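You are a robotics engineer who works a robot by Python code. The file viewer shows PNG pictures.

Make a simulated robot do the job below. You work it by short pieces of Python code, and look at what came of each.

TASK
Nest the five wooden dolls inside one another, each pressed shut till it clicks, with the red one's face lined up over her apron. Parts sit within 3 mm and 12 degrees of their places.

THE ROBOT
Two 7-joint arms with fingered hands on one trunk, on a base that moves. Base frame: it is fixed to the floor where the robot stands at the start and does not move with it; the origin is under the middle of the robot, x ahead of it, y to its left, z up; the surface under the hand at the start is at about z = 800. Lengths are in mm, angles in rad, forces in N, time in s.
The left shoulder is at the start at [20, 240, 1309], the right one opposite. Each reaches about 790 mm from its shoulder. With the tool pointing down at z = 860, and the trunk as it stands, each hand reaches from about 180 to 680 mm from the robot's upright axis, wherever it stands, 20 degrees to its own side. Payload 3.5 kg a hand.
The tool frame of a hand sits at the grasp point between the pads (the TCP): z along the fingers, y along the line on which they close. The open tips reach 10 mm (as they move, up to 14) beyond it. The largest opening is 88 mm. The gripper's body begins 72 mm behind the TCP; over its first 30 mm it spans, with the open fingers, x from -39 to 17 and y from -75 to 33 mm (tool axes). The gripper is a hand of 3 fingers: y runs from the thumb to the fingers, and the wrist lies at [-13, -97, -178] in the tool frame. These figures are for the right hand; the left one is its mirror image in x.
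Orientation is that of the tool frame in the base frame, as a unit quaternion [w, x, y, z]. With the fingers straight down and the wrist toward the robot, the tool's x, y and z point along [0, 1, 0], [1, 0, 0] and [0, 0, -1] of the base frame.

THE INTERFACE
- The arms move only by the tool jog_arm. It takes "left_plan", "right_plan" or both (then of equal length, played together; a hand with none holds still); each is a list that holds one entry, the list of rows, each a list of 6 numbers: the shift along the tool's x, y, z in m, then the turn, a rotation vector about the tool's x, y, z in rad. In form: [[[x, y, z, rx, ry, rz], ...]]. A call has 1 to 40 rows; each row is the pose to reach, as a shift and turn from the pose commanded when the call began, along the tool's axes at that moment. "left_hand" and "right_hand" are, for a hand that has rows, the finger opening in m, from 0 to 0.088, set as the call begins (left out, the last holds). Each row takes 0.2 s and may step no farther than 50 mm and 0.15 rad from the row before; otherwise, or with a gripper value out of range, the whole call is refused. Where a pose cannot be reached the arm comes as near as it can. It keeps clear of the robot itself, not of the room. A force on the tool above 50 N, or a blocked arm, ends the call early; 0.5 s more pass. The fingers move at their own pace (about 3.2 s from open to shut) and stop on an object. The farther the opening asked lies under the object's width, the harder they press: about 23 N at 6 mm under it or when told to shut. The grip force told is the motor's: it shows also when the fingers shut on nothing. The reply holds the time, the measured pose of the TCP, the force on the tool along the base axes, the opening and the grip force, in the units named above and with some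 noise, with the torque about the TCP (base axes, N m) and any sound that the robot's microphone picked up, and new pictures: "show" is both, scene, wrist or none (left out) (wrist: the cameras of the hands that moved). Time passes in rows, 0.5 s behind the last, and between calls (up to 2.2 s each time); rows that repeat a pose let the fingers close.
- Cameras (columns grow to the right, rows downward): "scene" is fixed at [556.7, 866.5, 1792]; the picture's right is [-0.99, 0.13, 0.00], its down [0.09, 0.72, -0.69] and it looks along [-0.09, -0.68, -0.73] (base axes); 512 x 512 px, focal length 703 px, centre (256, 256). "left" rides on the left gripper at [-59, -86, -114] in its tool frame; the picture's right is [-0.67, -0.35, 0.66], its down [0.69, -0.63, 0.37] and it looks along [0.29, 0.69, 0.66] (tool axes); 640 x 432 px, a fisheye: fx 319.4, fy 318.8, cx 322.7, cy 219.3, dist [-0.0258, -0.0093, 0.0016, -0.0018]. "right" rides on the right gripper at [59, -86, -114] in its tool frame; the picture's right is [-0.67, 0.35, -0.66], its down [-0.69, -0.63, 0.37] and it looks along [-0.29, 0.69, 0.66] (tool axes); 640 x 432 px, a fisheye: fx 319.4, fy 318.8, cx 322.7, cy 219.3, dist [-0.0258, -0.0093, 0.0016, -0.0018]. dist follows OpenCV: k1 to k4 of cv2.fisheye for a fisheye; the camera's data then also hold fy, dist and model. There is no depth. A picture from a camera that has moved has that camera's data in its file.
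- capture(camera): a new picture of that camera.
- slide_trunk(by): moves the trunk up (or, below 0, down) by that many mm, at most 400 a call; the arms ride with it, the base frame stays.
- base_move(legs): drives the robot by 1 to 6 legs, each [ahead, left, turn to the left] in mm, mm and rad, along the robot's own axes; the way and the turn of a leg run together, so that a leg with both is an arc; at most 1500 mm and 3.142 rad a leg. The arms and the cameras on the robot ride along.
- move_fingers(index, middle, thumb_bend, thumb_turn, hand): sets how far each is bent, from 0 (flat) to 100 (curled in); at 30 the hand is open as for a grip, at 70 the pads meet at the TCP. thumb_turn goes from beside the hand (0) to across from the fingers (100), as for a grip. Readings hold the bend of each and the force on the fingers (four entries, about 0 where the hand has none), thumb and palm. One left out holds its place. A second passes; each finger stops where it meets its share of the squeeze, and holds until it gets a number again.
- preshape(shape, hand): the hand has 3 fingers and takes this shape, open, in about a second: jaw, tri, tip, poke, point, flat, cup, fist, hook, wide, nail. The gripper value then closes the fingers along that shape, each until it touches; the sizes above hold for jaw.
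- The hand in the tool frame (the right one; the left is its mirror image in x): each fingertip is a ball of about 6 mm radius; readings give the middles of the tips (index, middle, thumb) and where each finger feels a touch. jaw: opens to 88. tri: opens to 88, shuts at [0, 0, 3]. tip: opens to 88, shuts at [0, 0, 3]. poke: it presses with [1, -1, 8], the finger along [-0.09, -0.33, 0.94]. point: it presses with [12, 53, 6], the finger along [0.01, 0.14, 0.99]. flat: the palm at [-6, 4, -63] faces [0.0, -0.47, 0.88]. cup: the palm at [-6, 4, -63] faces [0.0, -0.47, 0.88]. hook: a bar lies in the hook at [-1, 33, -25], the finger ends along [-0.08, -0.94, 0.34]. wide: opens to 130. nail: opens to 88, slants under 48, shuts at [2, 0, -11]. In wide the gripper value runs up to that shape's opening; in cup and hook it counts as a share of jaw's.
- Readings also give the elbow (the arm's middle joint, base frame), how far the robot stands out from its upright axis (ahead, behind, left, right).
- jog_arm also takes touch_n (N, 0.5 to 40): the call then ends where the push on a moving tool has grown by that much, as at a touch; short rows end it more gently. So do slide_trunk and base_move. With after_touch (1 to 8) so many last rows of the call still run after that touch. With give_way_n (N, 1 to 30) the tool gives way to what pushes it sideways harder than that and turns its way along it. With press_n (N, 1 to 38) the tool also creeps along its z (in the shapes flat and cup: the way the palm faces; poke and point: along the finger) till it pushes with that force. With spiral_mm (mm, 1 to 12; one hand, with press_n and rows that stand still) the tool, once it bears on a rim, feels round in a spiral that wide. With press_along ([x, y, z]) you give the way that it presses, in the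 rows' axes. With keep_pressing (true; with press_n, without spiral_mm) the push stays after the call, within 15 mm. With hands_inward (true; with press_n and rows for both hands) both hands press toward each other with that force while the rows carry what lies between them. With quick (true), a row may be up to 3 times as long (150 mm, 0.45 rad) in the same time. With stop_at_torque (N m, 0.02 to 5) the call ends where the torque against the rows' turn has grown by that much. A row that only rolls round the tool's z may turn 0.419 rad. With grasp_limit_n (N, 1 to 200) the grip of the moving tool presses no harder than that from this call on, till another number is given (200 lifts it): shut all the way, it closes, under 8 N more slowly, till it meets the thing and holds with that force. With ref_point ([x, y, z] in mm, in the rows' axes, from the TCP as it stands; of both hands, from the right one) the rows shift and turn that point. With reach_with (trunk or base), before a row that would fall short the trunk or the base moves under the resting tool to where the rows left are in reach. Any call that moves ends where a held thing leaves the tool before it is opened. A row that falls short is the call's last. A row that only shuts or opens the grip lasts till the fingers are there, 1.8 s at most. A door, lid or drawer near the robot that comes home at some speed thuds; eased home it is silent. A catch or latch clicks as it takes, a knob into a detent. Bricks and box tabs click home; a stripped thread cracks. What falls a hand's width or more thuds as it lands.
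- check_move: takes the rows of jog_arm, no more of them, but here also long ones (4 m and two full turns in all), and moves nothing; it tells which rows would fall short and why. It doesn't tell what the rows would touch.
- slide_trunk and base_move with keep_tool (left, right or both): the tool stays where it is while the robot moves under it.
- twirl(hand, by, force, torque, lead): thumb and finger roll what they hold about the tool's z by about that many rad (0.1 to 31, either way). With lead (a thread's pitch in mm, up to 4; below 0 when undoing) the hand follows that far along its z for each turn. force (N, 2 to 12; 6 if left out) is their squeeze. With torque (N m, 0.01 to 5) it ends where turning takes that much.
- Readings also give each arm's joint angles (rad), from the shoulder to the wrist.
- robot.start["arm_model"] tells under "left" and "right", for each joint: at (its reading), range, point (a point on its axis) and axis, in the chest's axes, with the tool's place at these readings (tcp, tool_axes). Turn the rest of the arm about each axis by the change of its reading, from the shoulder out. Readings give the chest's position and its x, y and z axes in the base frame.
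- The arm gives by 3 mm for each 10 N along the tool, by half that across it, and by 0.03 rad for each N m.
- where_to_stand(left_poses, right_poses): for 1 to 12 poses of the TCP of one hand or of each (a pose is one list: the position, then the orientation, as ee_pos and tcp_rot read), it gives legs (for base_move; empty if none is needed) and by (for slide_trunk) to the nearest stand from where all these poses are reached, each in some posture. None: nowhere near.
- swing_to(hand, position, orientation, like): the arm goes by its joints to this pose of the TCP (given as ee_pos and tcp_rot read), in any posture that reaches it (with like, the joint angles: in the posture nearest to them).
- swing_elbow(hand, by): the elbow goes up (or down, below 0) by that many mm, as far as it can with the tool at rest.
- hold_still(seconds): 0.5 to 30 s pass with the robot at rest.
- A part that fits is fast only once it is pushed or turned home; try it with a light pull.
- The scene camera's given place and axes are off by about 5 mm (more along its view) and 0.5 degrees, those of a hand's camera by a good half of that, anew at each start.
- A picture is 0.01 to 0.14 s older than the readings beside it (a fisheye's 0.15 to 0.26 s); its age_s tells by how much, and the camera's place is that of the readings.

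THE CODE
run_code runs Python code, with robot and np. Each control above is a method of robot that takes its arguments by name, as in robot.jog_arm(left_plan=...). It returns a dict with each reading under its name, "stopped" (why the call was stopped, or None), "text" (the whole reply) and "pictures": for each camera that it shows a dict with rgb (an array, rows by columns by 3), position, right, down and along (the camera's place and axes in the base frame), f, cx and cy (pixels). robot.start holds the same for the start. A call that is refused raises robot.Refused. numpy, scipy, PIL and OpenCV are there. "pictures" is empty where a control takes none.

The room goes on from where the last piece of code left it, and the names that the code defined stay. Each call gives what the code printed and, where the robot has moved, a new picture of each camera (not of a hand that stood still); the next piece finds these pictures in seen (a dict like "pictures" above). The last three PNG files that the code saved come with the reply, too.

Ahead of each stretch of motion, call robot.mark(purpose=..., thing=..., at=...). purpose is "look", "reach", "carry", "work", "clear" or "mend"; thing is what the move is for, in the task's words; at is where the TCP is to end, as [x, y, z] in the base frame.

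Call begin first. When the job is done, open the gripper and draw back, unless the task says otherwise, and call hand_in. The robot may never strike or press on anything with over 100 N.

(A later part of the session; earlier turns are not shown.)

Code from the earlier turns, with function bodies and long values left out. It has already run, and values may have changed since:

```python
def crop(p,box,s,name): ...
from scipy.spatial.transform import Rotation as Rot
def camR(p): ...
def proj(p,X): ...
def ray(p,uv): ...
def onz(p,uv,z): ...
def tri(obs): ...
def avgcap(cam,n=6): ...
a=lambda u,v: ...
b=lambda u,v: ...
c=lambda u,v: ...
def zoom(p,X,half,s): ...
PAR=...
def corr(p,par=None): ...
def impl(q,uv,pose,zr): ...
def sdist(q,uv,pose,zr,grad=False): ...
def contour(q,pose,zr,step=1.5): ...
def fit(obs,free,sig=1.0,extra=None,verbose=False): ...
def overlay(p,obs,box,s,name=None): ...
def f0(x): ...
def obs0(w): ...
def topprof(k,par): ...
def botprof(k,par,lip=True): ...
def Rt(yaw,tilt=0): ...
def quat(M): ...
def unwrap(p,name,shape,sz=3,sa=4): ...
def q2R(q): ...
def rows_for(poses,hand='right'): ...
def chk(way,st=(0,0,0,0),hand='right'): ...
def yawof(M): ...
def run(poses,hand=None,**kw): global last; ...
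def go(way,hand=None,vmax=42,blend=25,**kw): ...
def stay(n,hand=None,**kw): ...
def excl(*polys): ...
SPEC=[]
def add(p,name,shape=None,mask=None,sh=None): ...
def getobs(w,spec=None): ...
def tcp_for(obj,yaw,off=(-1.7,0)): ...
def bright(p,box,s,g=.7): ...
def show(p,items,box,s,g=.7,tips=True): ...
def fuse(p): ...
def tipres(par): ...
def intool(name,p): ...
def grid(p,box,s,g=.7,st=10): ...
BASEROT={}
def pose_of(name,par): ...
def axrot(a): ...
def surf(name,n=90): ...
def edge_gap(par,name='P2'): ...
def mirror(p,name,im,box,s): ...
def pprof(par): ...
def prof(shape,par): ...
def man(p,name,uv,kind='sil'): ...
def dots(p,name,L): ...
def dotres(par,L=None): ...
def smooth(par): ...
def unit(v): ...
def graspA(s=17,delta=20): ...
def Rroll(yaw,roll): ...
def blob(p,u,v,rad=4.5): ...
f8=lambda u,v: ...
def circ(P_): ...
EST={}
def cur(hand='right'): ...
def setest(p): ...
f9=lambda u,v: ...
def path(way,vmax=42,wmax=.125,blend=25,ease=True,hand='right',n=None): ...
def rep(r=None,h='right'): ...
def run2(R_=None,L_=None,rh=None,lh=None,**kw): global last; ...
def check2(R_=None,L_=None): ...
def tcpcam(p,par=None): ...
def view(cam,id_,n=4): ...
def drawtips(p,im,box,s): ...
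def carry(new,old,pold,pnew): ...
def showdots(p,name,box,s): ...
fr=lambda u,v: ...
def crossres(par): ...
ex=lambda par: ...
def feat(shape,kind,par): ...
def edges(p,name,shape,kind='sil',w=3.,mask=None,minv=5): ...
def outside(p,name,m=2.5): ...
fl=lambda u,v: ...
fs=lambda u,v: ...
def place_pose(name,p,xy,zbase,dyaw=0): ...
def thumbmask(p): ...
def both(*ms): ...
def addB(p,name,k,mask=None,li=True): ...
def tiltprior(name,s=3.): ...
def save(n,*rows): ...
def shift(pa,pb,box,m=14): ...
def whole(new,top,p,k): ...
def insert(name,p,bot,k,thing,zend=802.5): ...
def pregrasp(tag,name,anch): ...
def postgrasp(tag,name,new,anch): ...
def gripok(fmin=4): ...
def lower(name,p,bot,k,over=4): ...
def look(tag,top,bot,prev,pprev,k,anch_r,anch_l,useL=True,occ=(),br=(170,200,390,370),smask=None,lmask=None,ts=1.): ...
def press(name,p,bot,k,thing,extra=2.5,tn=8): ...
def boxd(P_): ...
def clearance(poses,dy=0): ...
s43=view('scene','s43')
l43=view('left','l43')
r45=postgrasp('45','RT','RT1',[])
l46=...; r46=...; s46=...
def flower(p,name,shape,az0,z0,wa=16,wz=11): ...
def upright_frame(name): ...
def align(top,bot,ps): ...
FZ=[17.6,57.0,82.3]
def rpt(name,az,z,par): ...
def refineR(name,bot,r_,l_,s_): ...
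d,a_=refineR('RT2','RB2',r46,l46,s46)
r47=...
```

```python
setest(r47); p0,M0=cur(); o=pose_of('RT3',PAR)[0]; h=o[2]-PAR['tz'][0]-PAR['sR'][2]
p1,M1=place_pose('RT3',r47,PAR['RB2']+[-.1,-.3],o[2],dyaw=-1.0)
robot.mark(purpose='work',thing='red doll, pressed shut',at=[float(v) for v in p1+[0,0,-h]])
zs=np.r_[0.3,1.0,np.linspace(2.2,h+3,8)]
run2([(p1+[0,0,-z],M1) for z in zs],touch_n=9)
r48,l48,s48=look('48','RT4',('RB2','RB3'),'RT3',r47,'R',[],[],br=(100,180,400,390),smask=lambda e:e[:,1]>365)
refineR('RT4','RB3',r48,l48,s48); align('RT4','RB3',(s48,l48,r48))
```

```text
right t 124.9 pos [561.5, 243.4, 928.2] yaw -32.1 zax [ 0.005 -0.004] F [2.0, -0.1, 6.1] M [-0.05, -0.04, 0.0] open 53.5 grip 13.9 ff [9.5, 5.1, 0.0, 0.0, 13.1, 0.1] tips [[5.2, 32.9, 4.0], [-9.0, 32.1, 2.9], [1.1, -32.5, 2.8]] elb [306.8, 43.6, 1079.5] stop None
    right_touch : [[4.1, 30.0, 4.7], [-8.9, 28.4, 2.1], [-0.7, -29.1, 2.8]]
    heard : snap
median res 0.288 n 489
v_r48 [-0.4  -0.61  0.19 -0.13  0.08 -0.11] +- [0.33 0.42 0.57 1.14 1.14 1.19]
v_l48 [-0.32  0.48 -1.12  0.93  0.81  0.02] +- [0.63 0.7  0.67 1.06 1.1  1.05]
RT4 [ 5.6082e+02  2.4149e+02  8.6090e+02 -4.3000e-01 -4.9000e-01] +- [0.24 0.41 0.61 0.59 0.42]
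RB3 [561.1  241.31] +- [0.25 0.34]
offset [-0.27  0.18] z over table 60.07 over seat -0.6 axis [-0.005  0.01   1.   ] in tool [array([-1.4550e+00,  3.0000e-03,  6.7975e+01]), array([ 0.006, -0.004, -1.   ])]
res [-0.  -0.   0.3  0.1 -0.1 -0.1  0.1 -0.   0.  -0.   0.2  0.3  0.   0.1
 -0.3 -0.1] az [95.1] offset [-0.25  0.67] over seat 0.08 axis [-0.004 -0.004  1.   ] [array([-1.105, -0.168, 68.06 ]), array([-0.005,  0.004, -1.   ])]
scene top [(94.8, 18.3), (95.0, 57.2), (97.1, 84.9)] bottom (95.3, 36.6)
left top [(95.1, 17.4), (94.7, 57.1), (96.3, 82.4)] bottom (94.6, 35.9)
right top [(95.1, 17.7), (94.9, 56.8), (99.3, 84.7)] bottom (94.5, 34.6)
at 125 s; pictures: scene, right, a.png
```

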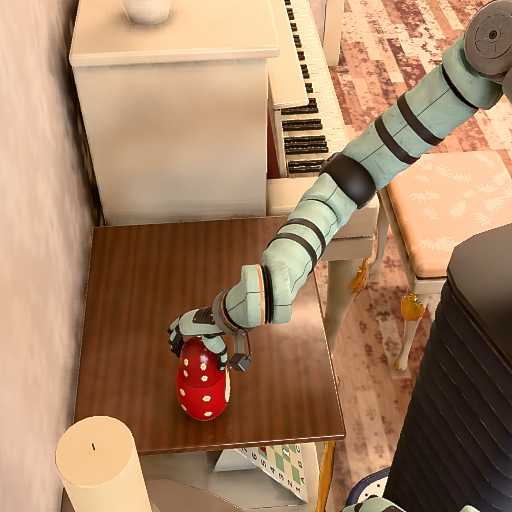

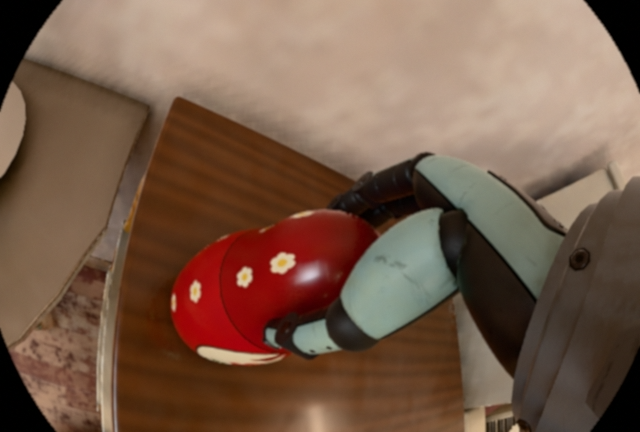

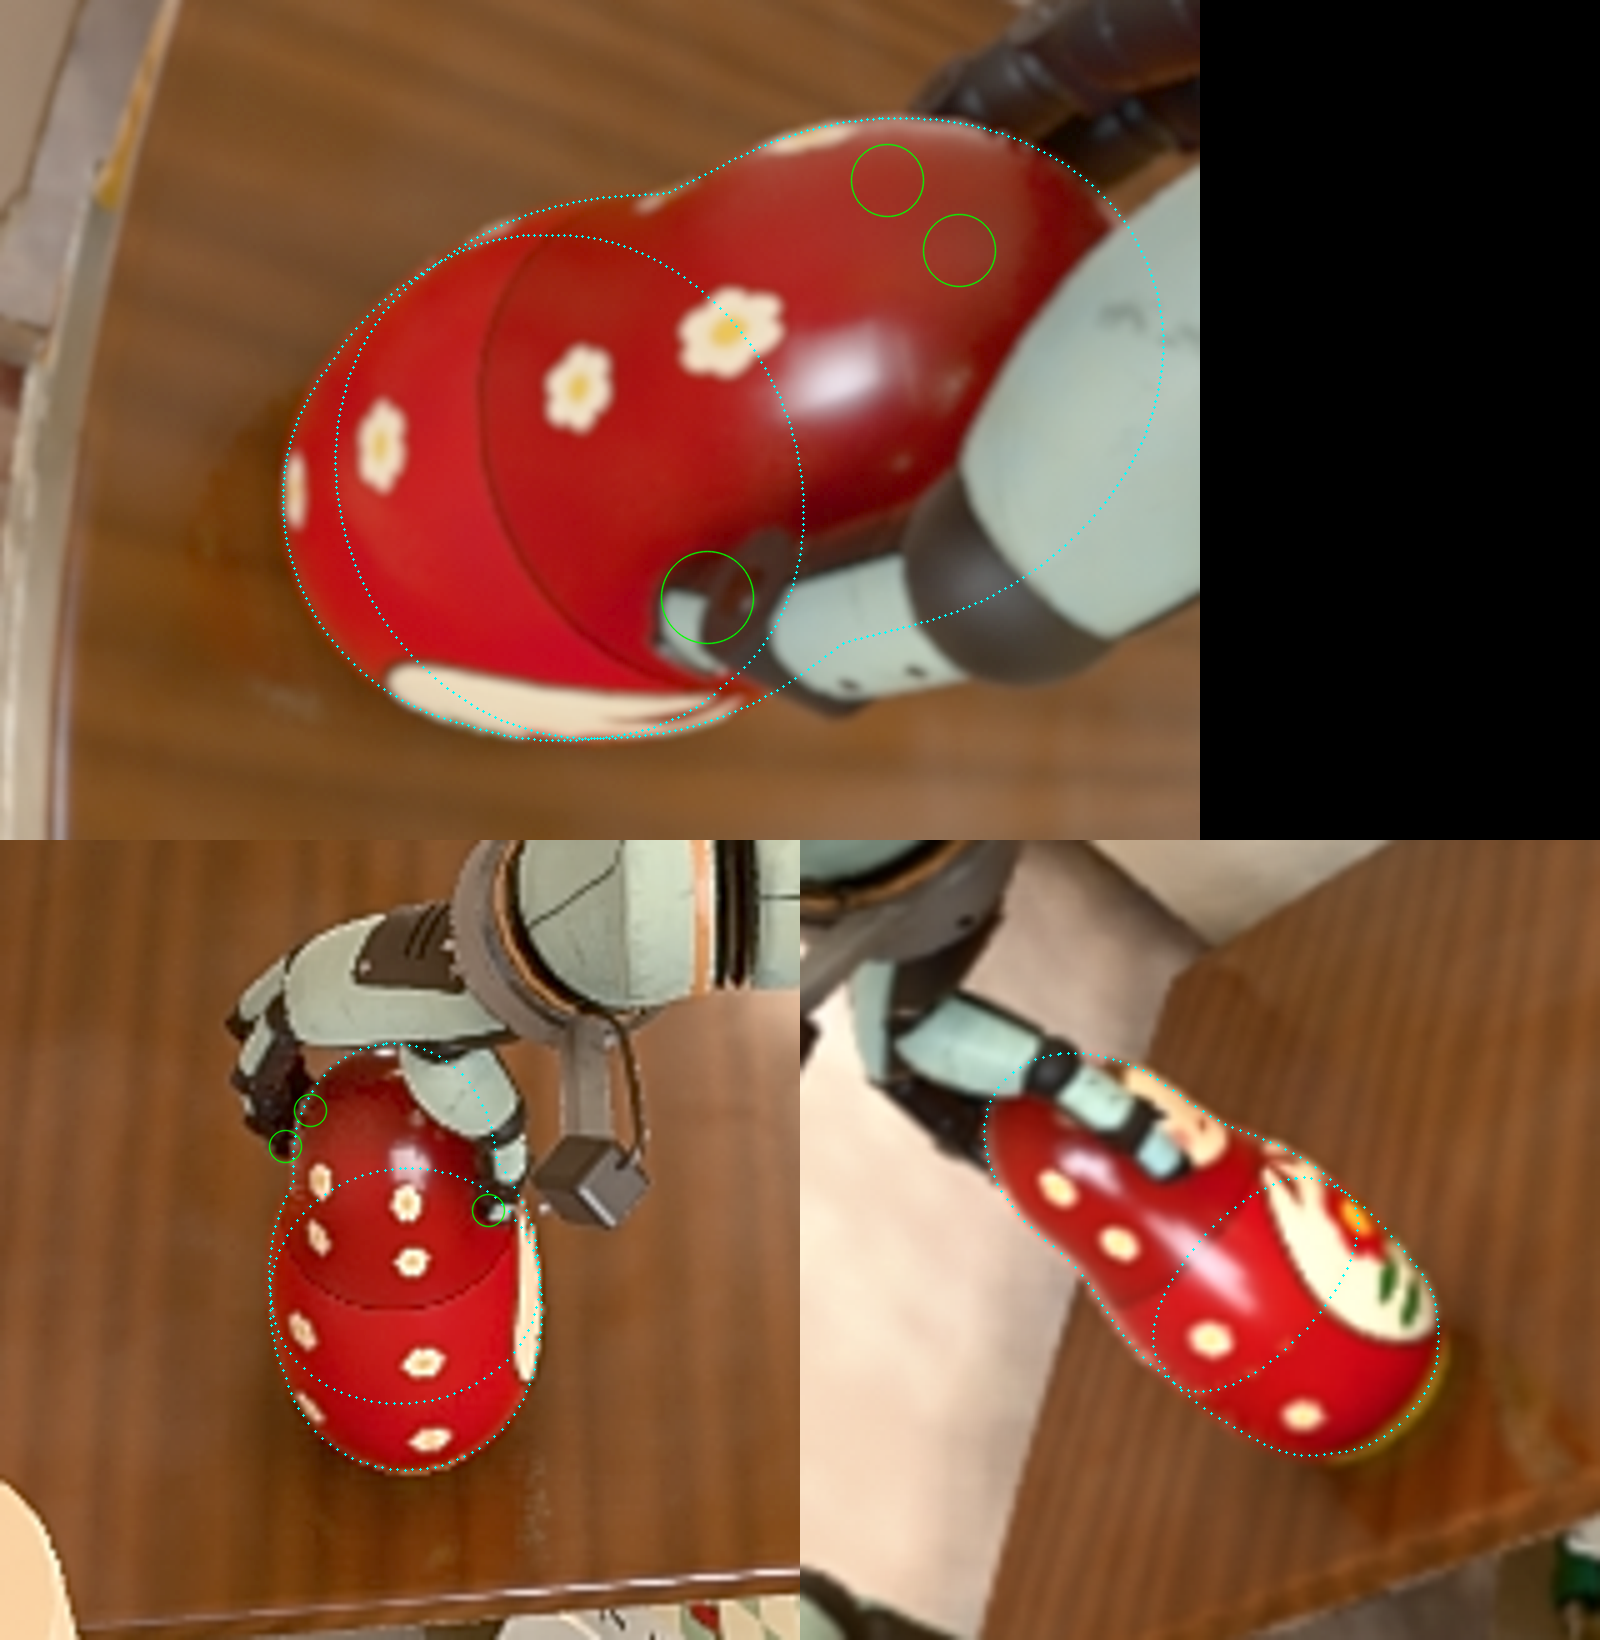

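```python
EST.clear(); p0,M0=cur()
robot.mark(purpose='work',thing='red doll, light pull to check the fit',at=[float(v) for v in p0+[0,0,5]])
run2([(p0+[0,0,z],M0) for z in (3,6,8)])
l49=view('left','l49'); r49=view('right','r49'); s49=view('scene','s49')
print('bottom in left cam',shift(l48,l49,(320,120,335,133),8),'apron in hand cam',shift(r48,r49,(195,342,240,362)))
save('a.png',[show(l48,[],(260,45,370,150),7,1,False),show(l49,[],(260,45,370,150),7,1,False)])
```

```text
right t 125.7 pos [560.4, 241.7, 933.4] yaw -32.1 zax [ 0.005 -0.004] F [0.1, -0.5, -2.4] M [-0.05, 0.01, 0.04] open 53.5 grip 13.6 ff [8.4, 4.5, 0.0, 0.0, 13.1, 0.0] tips [[5.2, 32.9, 4.0], [-9.0, 32.1, 2.9], [1.1, -32.5, 2.8]] elb [310.9, 44.6, 1082.7] stop None
    right_touch : [[3.6, 29.7, 3.9], [-8.9, 28.6, 2.9], [0.1, -29.2, 3.0]]
bottom in left cam (-1, -1, 0.97) apron in hand cam (0, 0, 1.0)
at 126 s; pictures: scene, right, a.png
```

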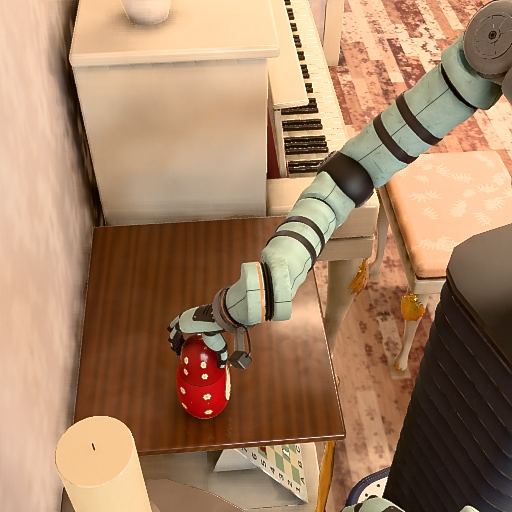

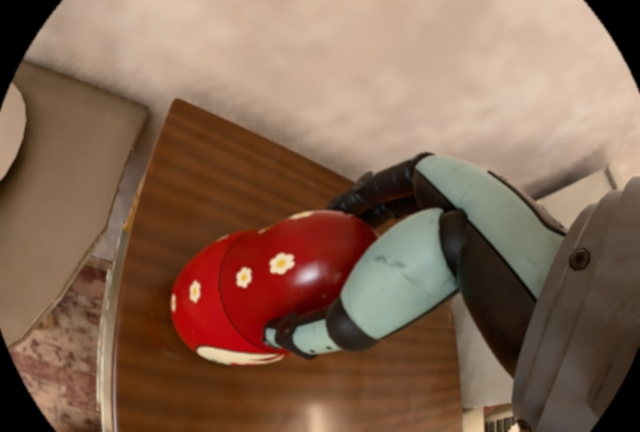

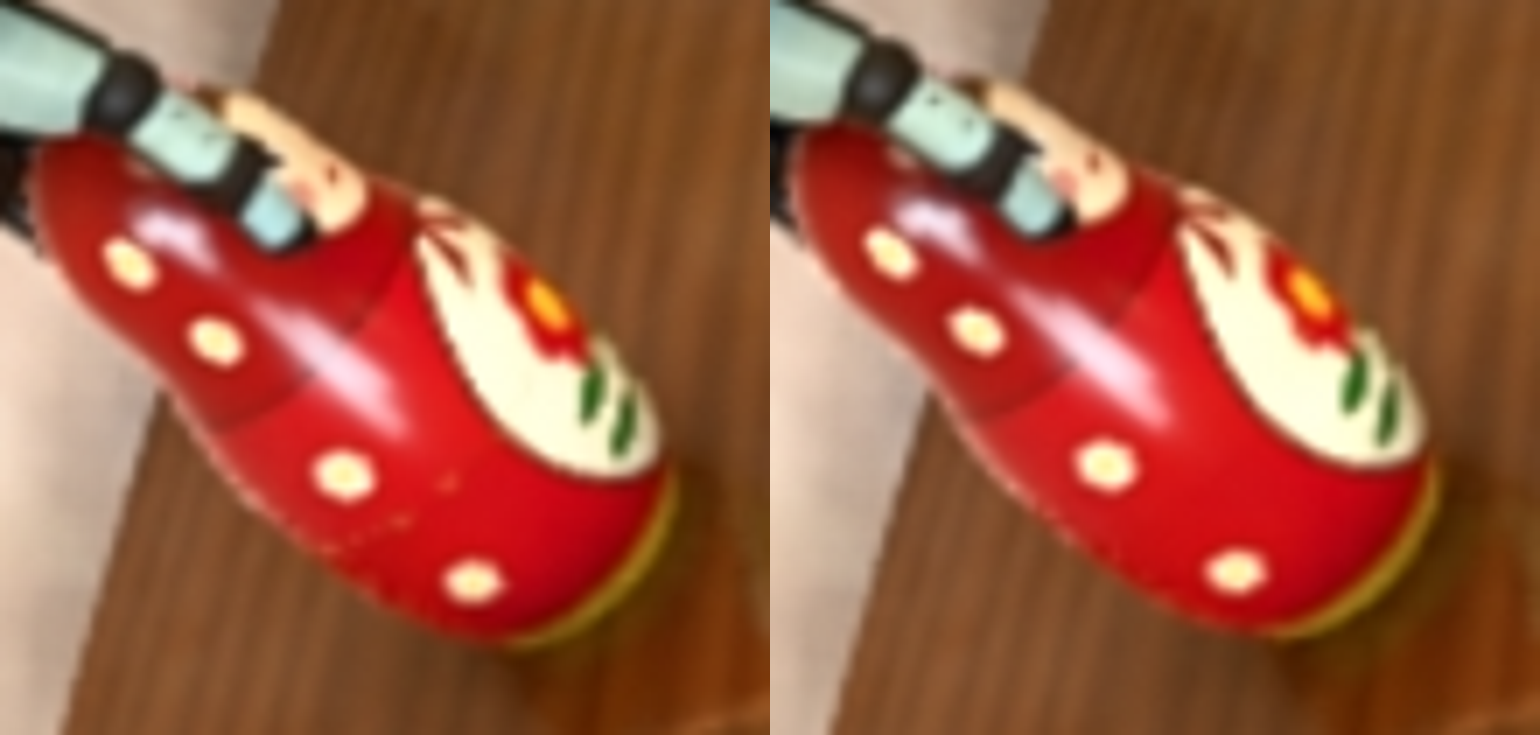

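```python
p0,M0=cur()
print(p0)
robot.mark(purpose='carry',thing='red doll with the others nested inside',at=[float(p0[0]),float(p0[1]),929.0])
r=run2([(p0+np.array([0,0,-z]),M0) for z in (1.5,3,4.2,5.2)],touch_n=4)
print(cur()[0])
try:
    print(r['text'])
except Exception as e:
    print(e)
```

```text
[560.4 241.7 933.4]
right t 127.0 pos [561.3, 242.4, 929.7] yaw -32.1 zax [ 0.005 -0.004] F [0.8, -0.1, -1.4] M [0.01, -0.02, -0.03] open 53.5 grip 14.0 ff [8.9, 4.3, 0.1, 0.0, 13.1, 0.1] tips [[5.2, 32.9, 4.0], [-9.0, 32.1, 2.9], [1.1, -32.5, 2.8]] elb [310.9, 44.6, 1082.7] stop None
    right_touch : [[3.7, 29.3, 4.1], [-8.9, 27.9, 3.5], [-0.7, -28.4, 2.9]]
[561.3 242.4 929.7]
time: 127.0
left_ee_pos: [385.0, 572.3, 990.2]
left_tcp_rot: [0.004, 0.954, 0.3, 0.001]
left_wrist_force: [1.2, 0.4, -0.5]
left_moment: [0.02, 0.0, -0.04]
left_opening: 35.3
left_gripper_force: 0.1
left_shape: jaw
left_bend: [54.0, 54.0, 55.0, 100.0]
left_finger forces: [0.1, 0.0, 0.0, 0.0, 0.0, 0.0]
left_fingertips: [[-6.1, 23.2, 3.0], [9.2, 23.8, 2.5], [-0.8, -24.1, 1.5]]
left_joint angles: [1.208, 1.19, -1.606, 1.89, 1.855, -0.536, -0.335]
left_elbow: [131.5, 801.8, 1309.4]
right_ee_pos: [561.3, 242.4, 929.7]
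right_tcp_rot: [0.003, 0.875, 0.484, 0.001]
right_wrist_force: [0.8, -0.1, -1.4]
right_moment: [0.01, -0.02, -0.03]
right_opening: 53.5
right_gripper_force: 14.0
right_shape: jaw
right_bend: [46.0, 46.0, 46.0, 99.0]
right_finger forces: [8.9, 4.3, 0.1, 0.0, 13.1, 0.1]
right_fingertips: [[5.2, 32.9, 4.0], [-9.0, 32.1, 2.9], [1.1, -32.5, 2.8]]
right_touch: [[3.7, 29.3, 4.1], [-8.9, 27.9, 3.5], [-0.7, -28.4, 2.9]]
right_joint angles: [0.592, 0.372, -0.656, 1.541, 0.728, -2.136, 2.224]
right_elbow: [310.9, 44.6, 1082.7]
right joints allow a turn about the tool's z of: [1.047, -3.142]
trunk travel left (down, up): [-382.0, 73.0]
robot x, y, heading: [25.8, 295.3, 0.257]
stands out: [547.0, 254.0, 541.0, 388.0]
chest position: [4.9, 289.3, 1307.2]
chest axes: [[0.9665, 0.2561, -0.018], [-0.2562, 0.9666, -0.0006], [0.0173, 0.0052, 0.9998]]
at 127 s; pictures: scene, right
```

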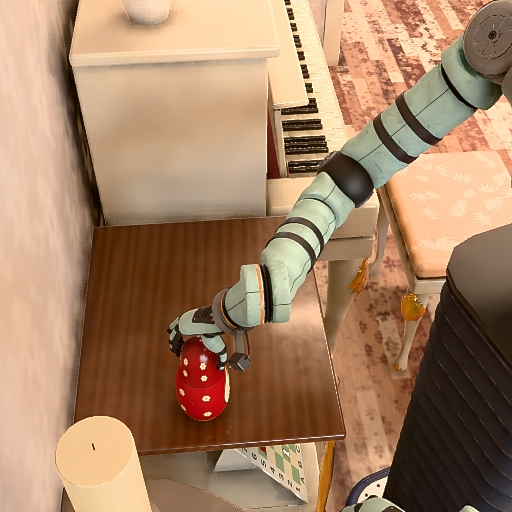

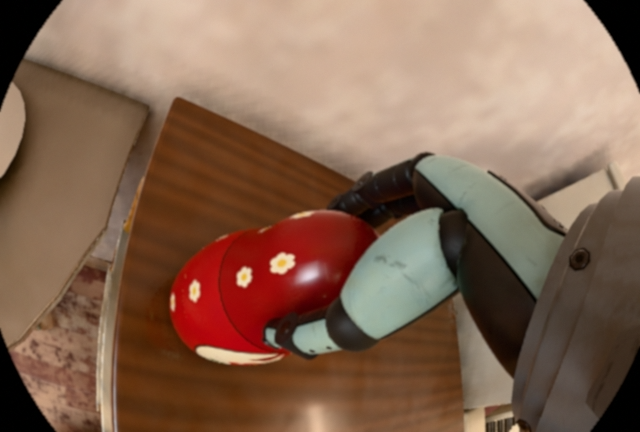

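```python
for i in range(4):
    r=robot.capture(camera='left')
    print(r.get('right_wrist_force'), r.get('right_ee_pos'), r.get('time'))
from PIL import Image
Image.fromarray(r['pictures']['left']['rgb']).resize((1280,864),Image.LANCZOS).save('l.png')
```

```text
None None None
None None None
None None None
None None None
at 127 s; pictures: l.png
```

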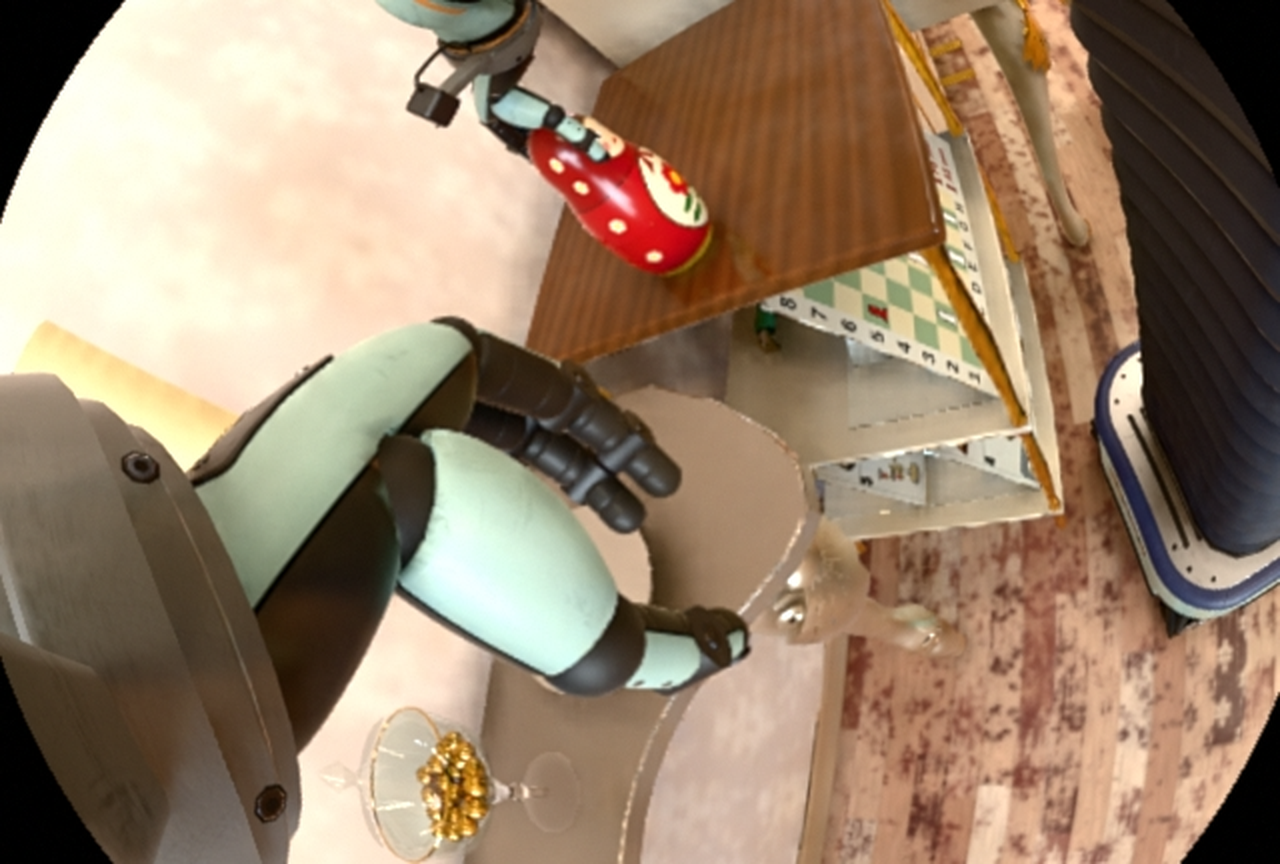

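```python
p0,M0=cur()
r=run2([(p0+np.array([0,0,-z]),M0) for z in (0.8,1.6)],touch_n=4)
fz=r['right_wrist_force'][2]
print(fz)
if fz>-0.8:
    p0,M0=cur()
    robot.mark(purpose='clear',thing='red doll',at=[450,150,1050])
    PR=[(p0,M0)]*3+path([(p0[0],p0[1],1000,M0,24),(450,150,1050,0)],vmax=36)
    for p,M in PR: print(np.round(p,1))
    check2(PR)
```

```text
right t 127.6 pos [561.5, 242.4, 929.2] yaw -32.1 zax [ 0.005 -0.002] F [1.6, -0.4, 2.9] M [0.03, -0.01, 0.03] open 53.5 grip 13.9 ff [9.4, 4.6, 0.0, 0.0, 13.2, 0.0] tips [[5.2, 32.9, 4.0], [-9.0, 32.1, 2.9], [1.1, -32.5, 2.8]] elb [310.9, 44.6, 1082.7] stop None
    right_touch : [[5.0, 30.8, 4.3], [-8.9, 28.7, 2.5], [0.6, -29.0, 2.7]]
2.9
[561.5 242.4 929.2]
[561.5 242.4 929.2]
[561.5 242.4 929.2]
[561.5 242.4 942.1]
[561.5 242.4 965.6]
[560.7 241.7 988.6]
[ 548.   231.2 1005.6]
[ 524.2  211.5 1016.7]
[ 499.9  191.3 1027.6]
[ 475.5  171.2 1038.5]
[ 458.5  157.1 1046.2]
[ 450.  150. 1050.]
every row is in reach
at 128 s; pictures: scene
```

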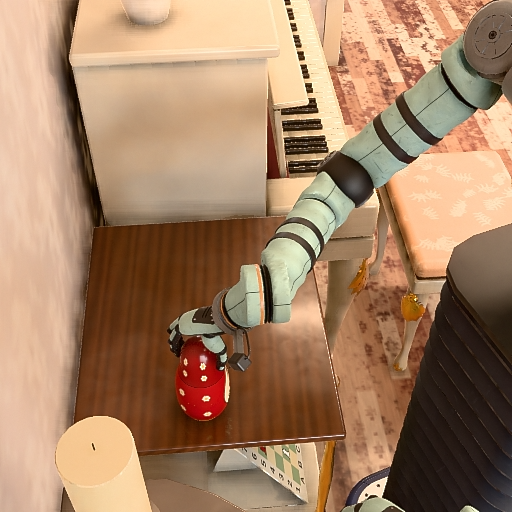

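```python
r=run2(PR,rh=88)
print([l for l in r['text'].split('\n') if 'sound' in l.lower() or 'heard' in l.lower()])
pl=robot.capture(camera='left')['pictures']['left']
ps=robot.capture(camera='scene')['pictures']['scene']
pr=robot.capture(camera='right')['pictures']['right']
Image.fromarray(pl['rgb']).crop((240,30,400,160)).resize((960,780),Image.LANCZOS).save('l.png')
Image.fromarray(ps['rgb']).crop((140,310,270,440)).resize((780,780),Image.LANCZOS).save('s.png')
Image.fromarray(pr['rgb']).resize((1280,864),Image.LANCZOS).save('r.png')
```

```text
right t 131.9 pos [451.4, 150.9, 1049.0] yaw 0.0 zax [-0.003  0.006] F [-1.2, 0.1, 0.0] M [-0.03, 0.0, 0.01] open 81.4 grip 0.1 ff [0.0, 0.1, 0.0, 0.1, 0.1, 0.0] tips [[5.7, 50.4, 2.7], [-9.0, 49.4, 2.8], [1.3, -50.4, 1.0]] elb [242.0, -84.0, 1087.4] stop None
[]
at 132 s; pictures: scene, right, l.png, s.png, r.png
```

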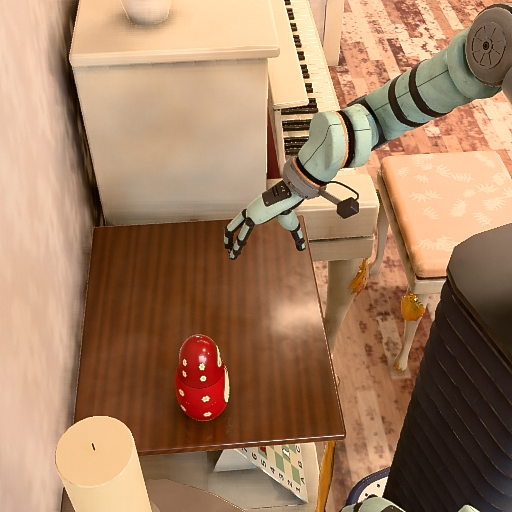

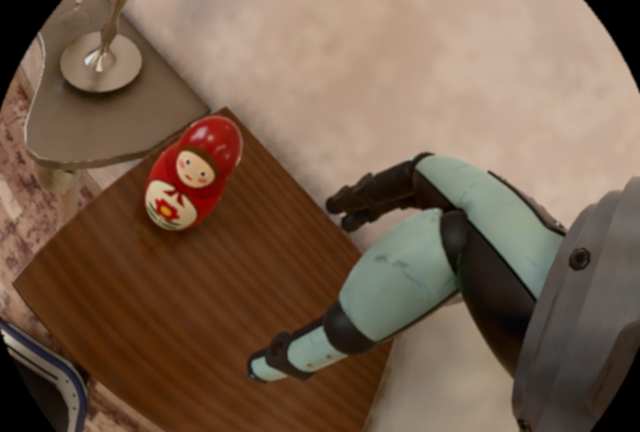

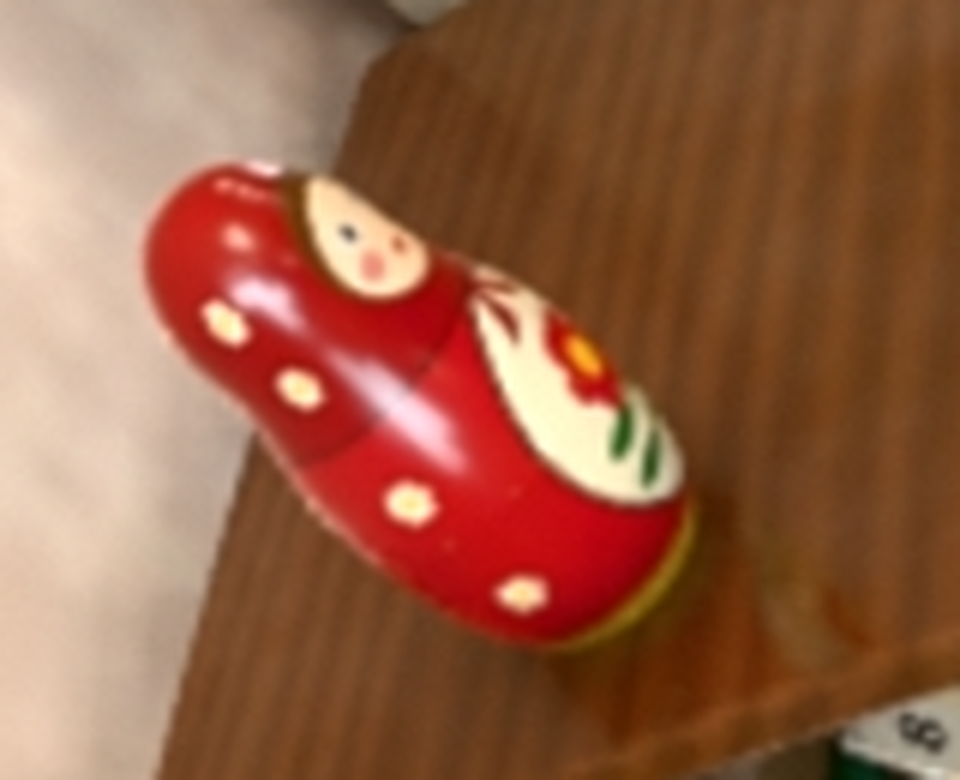

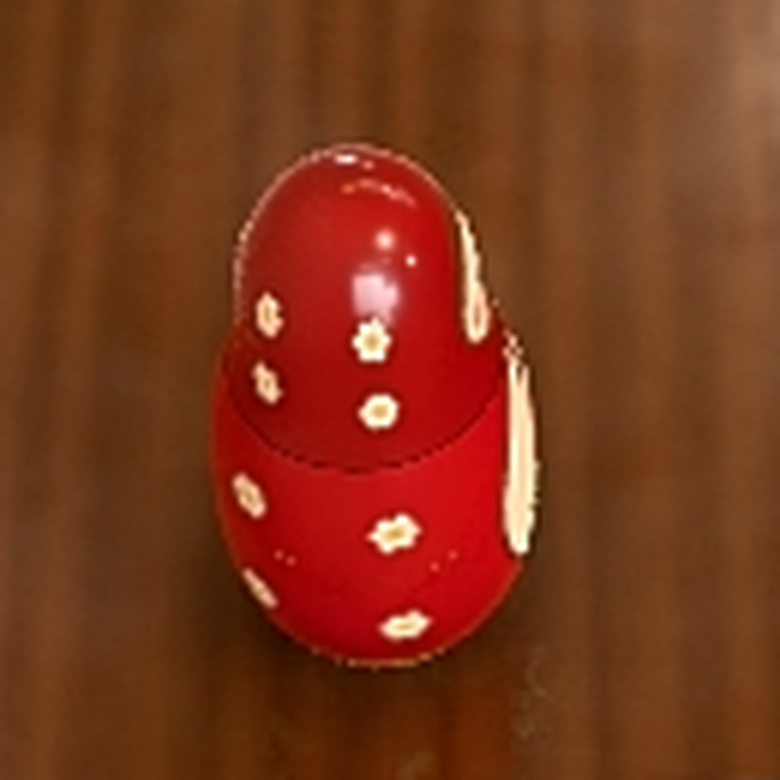

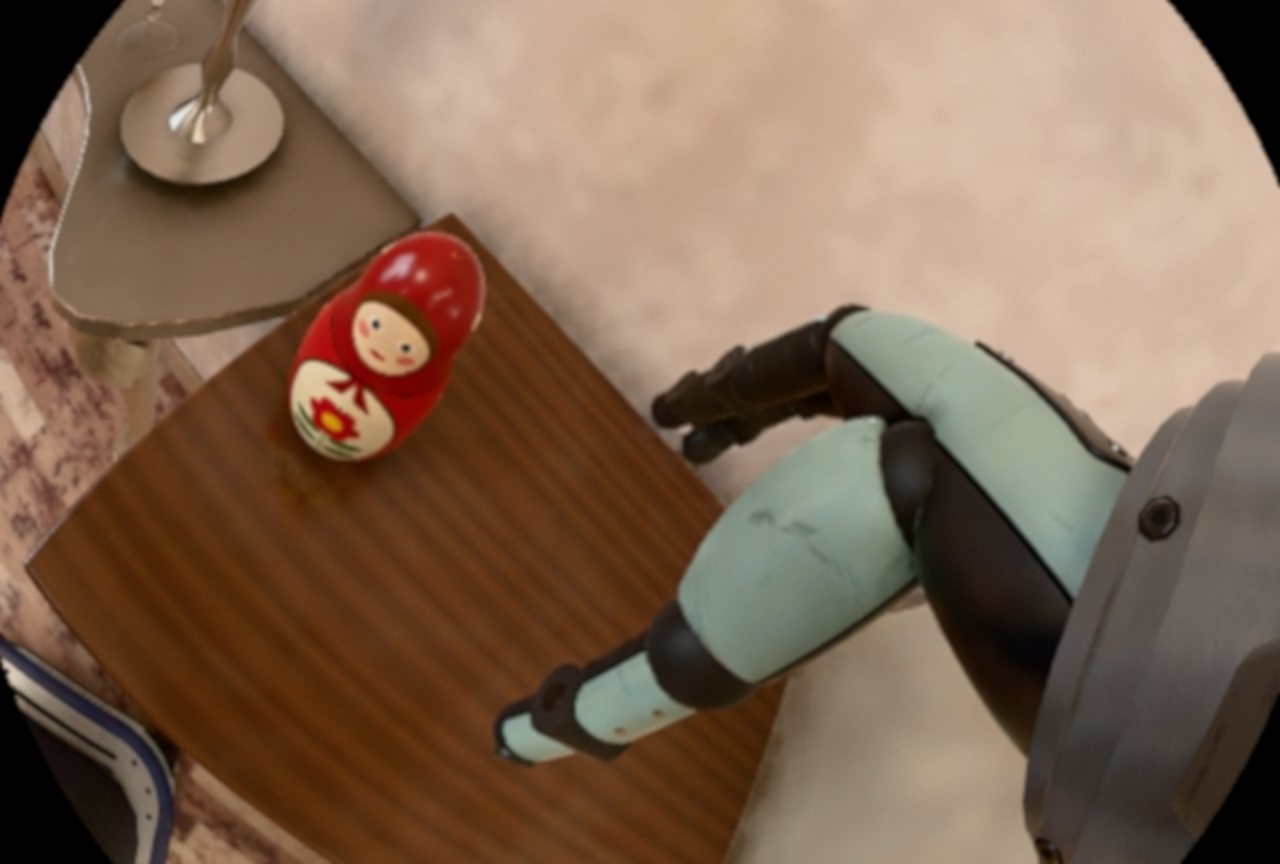

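Request:
hand_in()

```text
Handed in.
```

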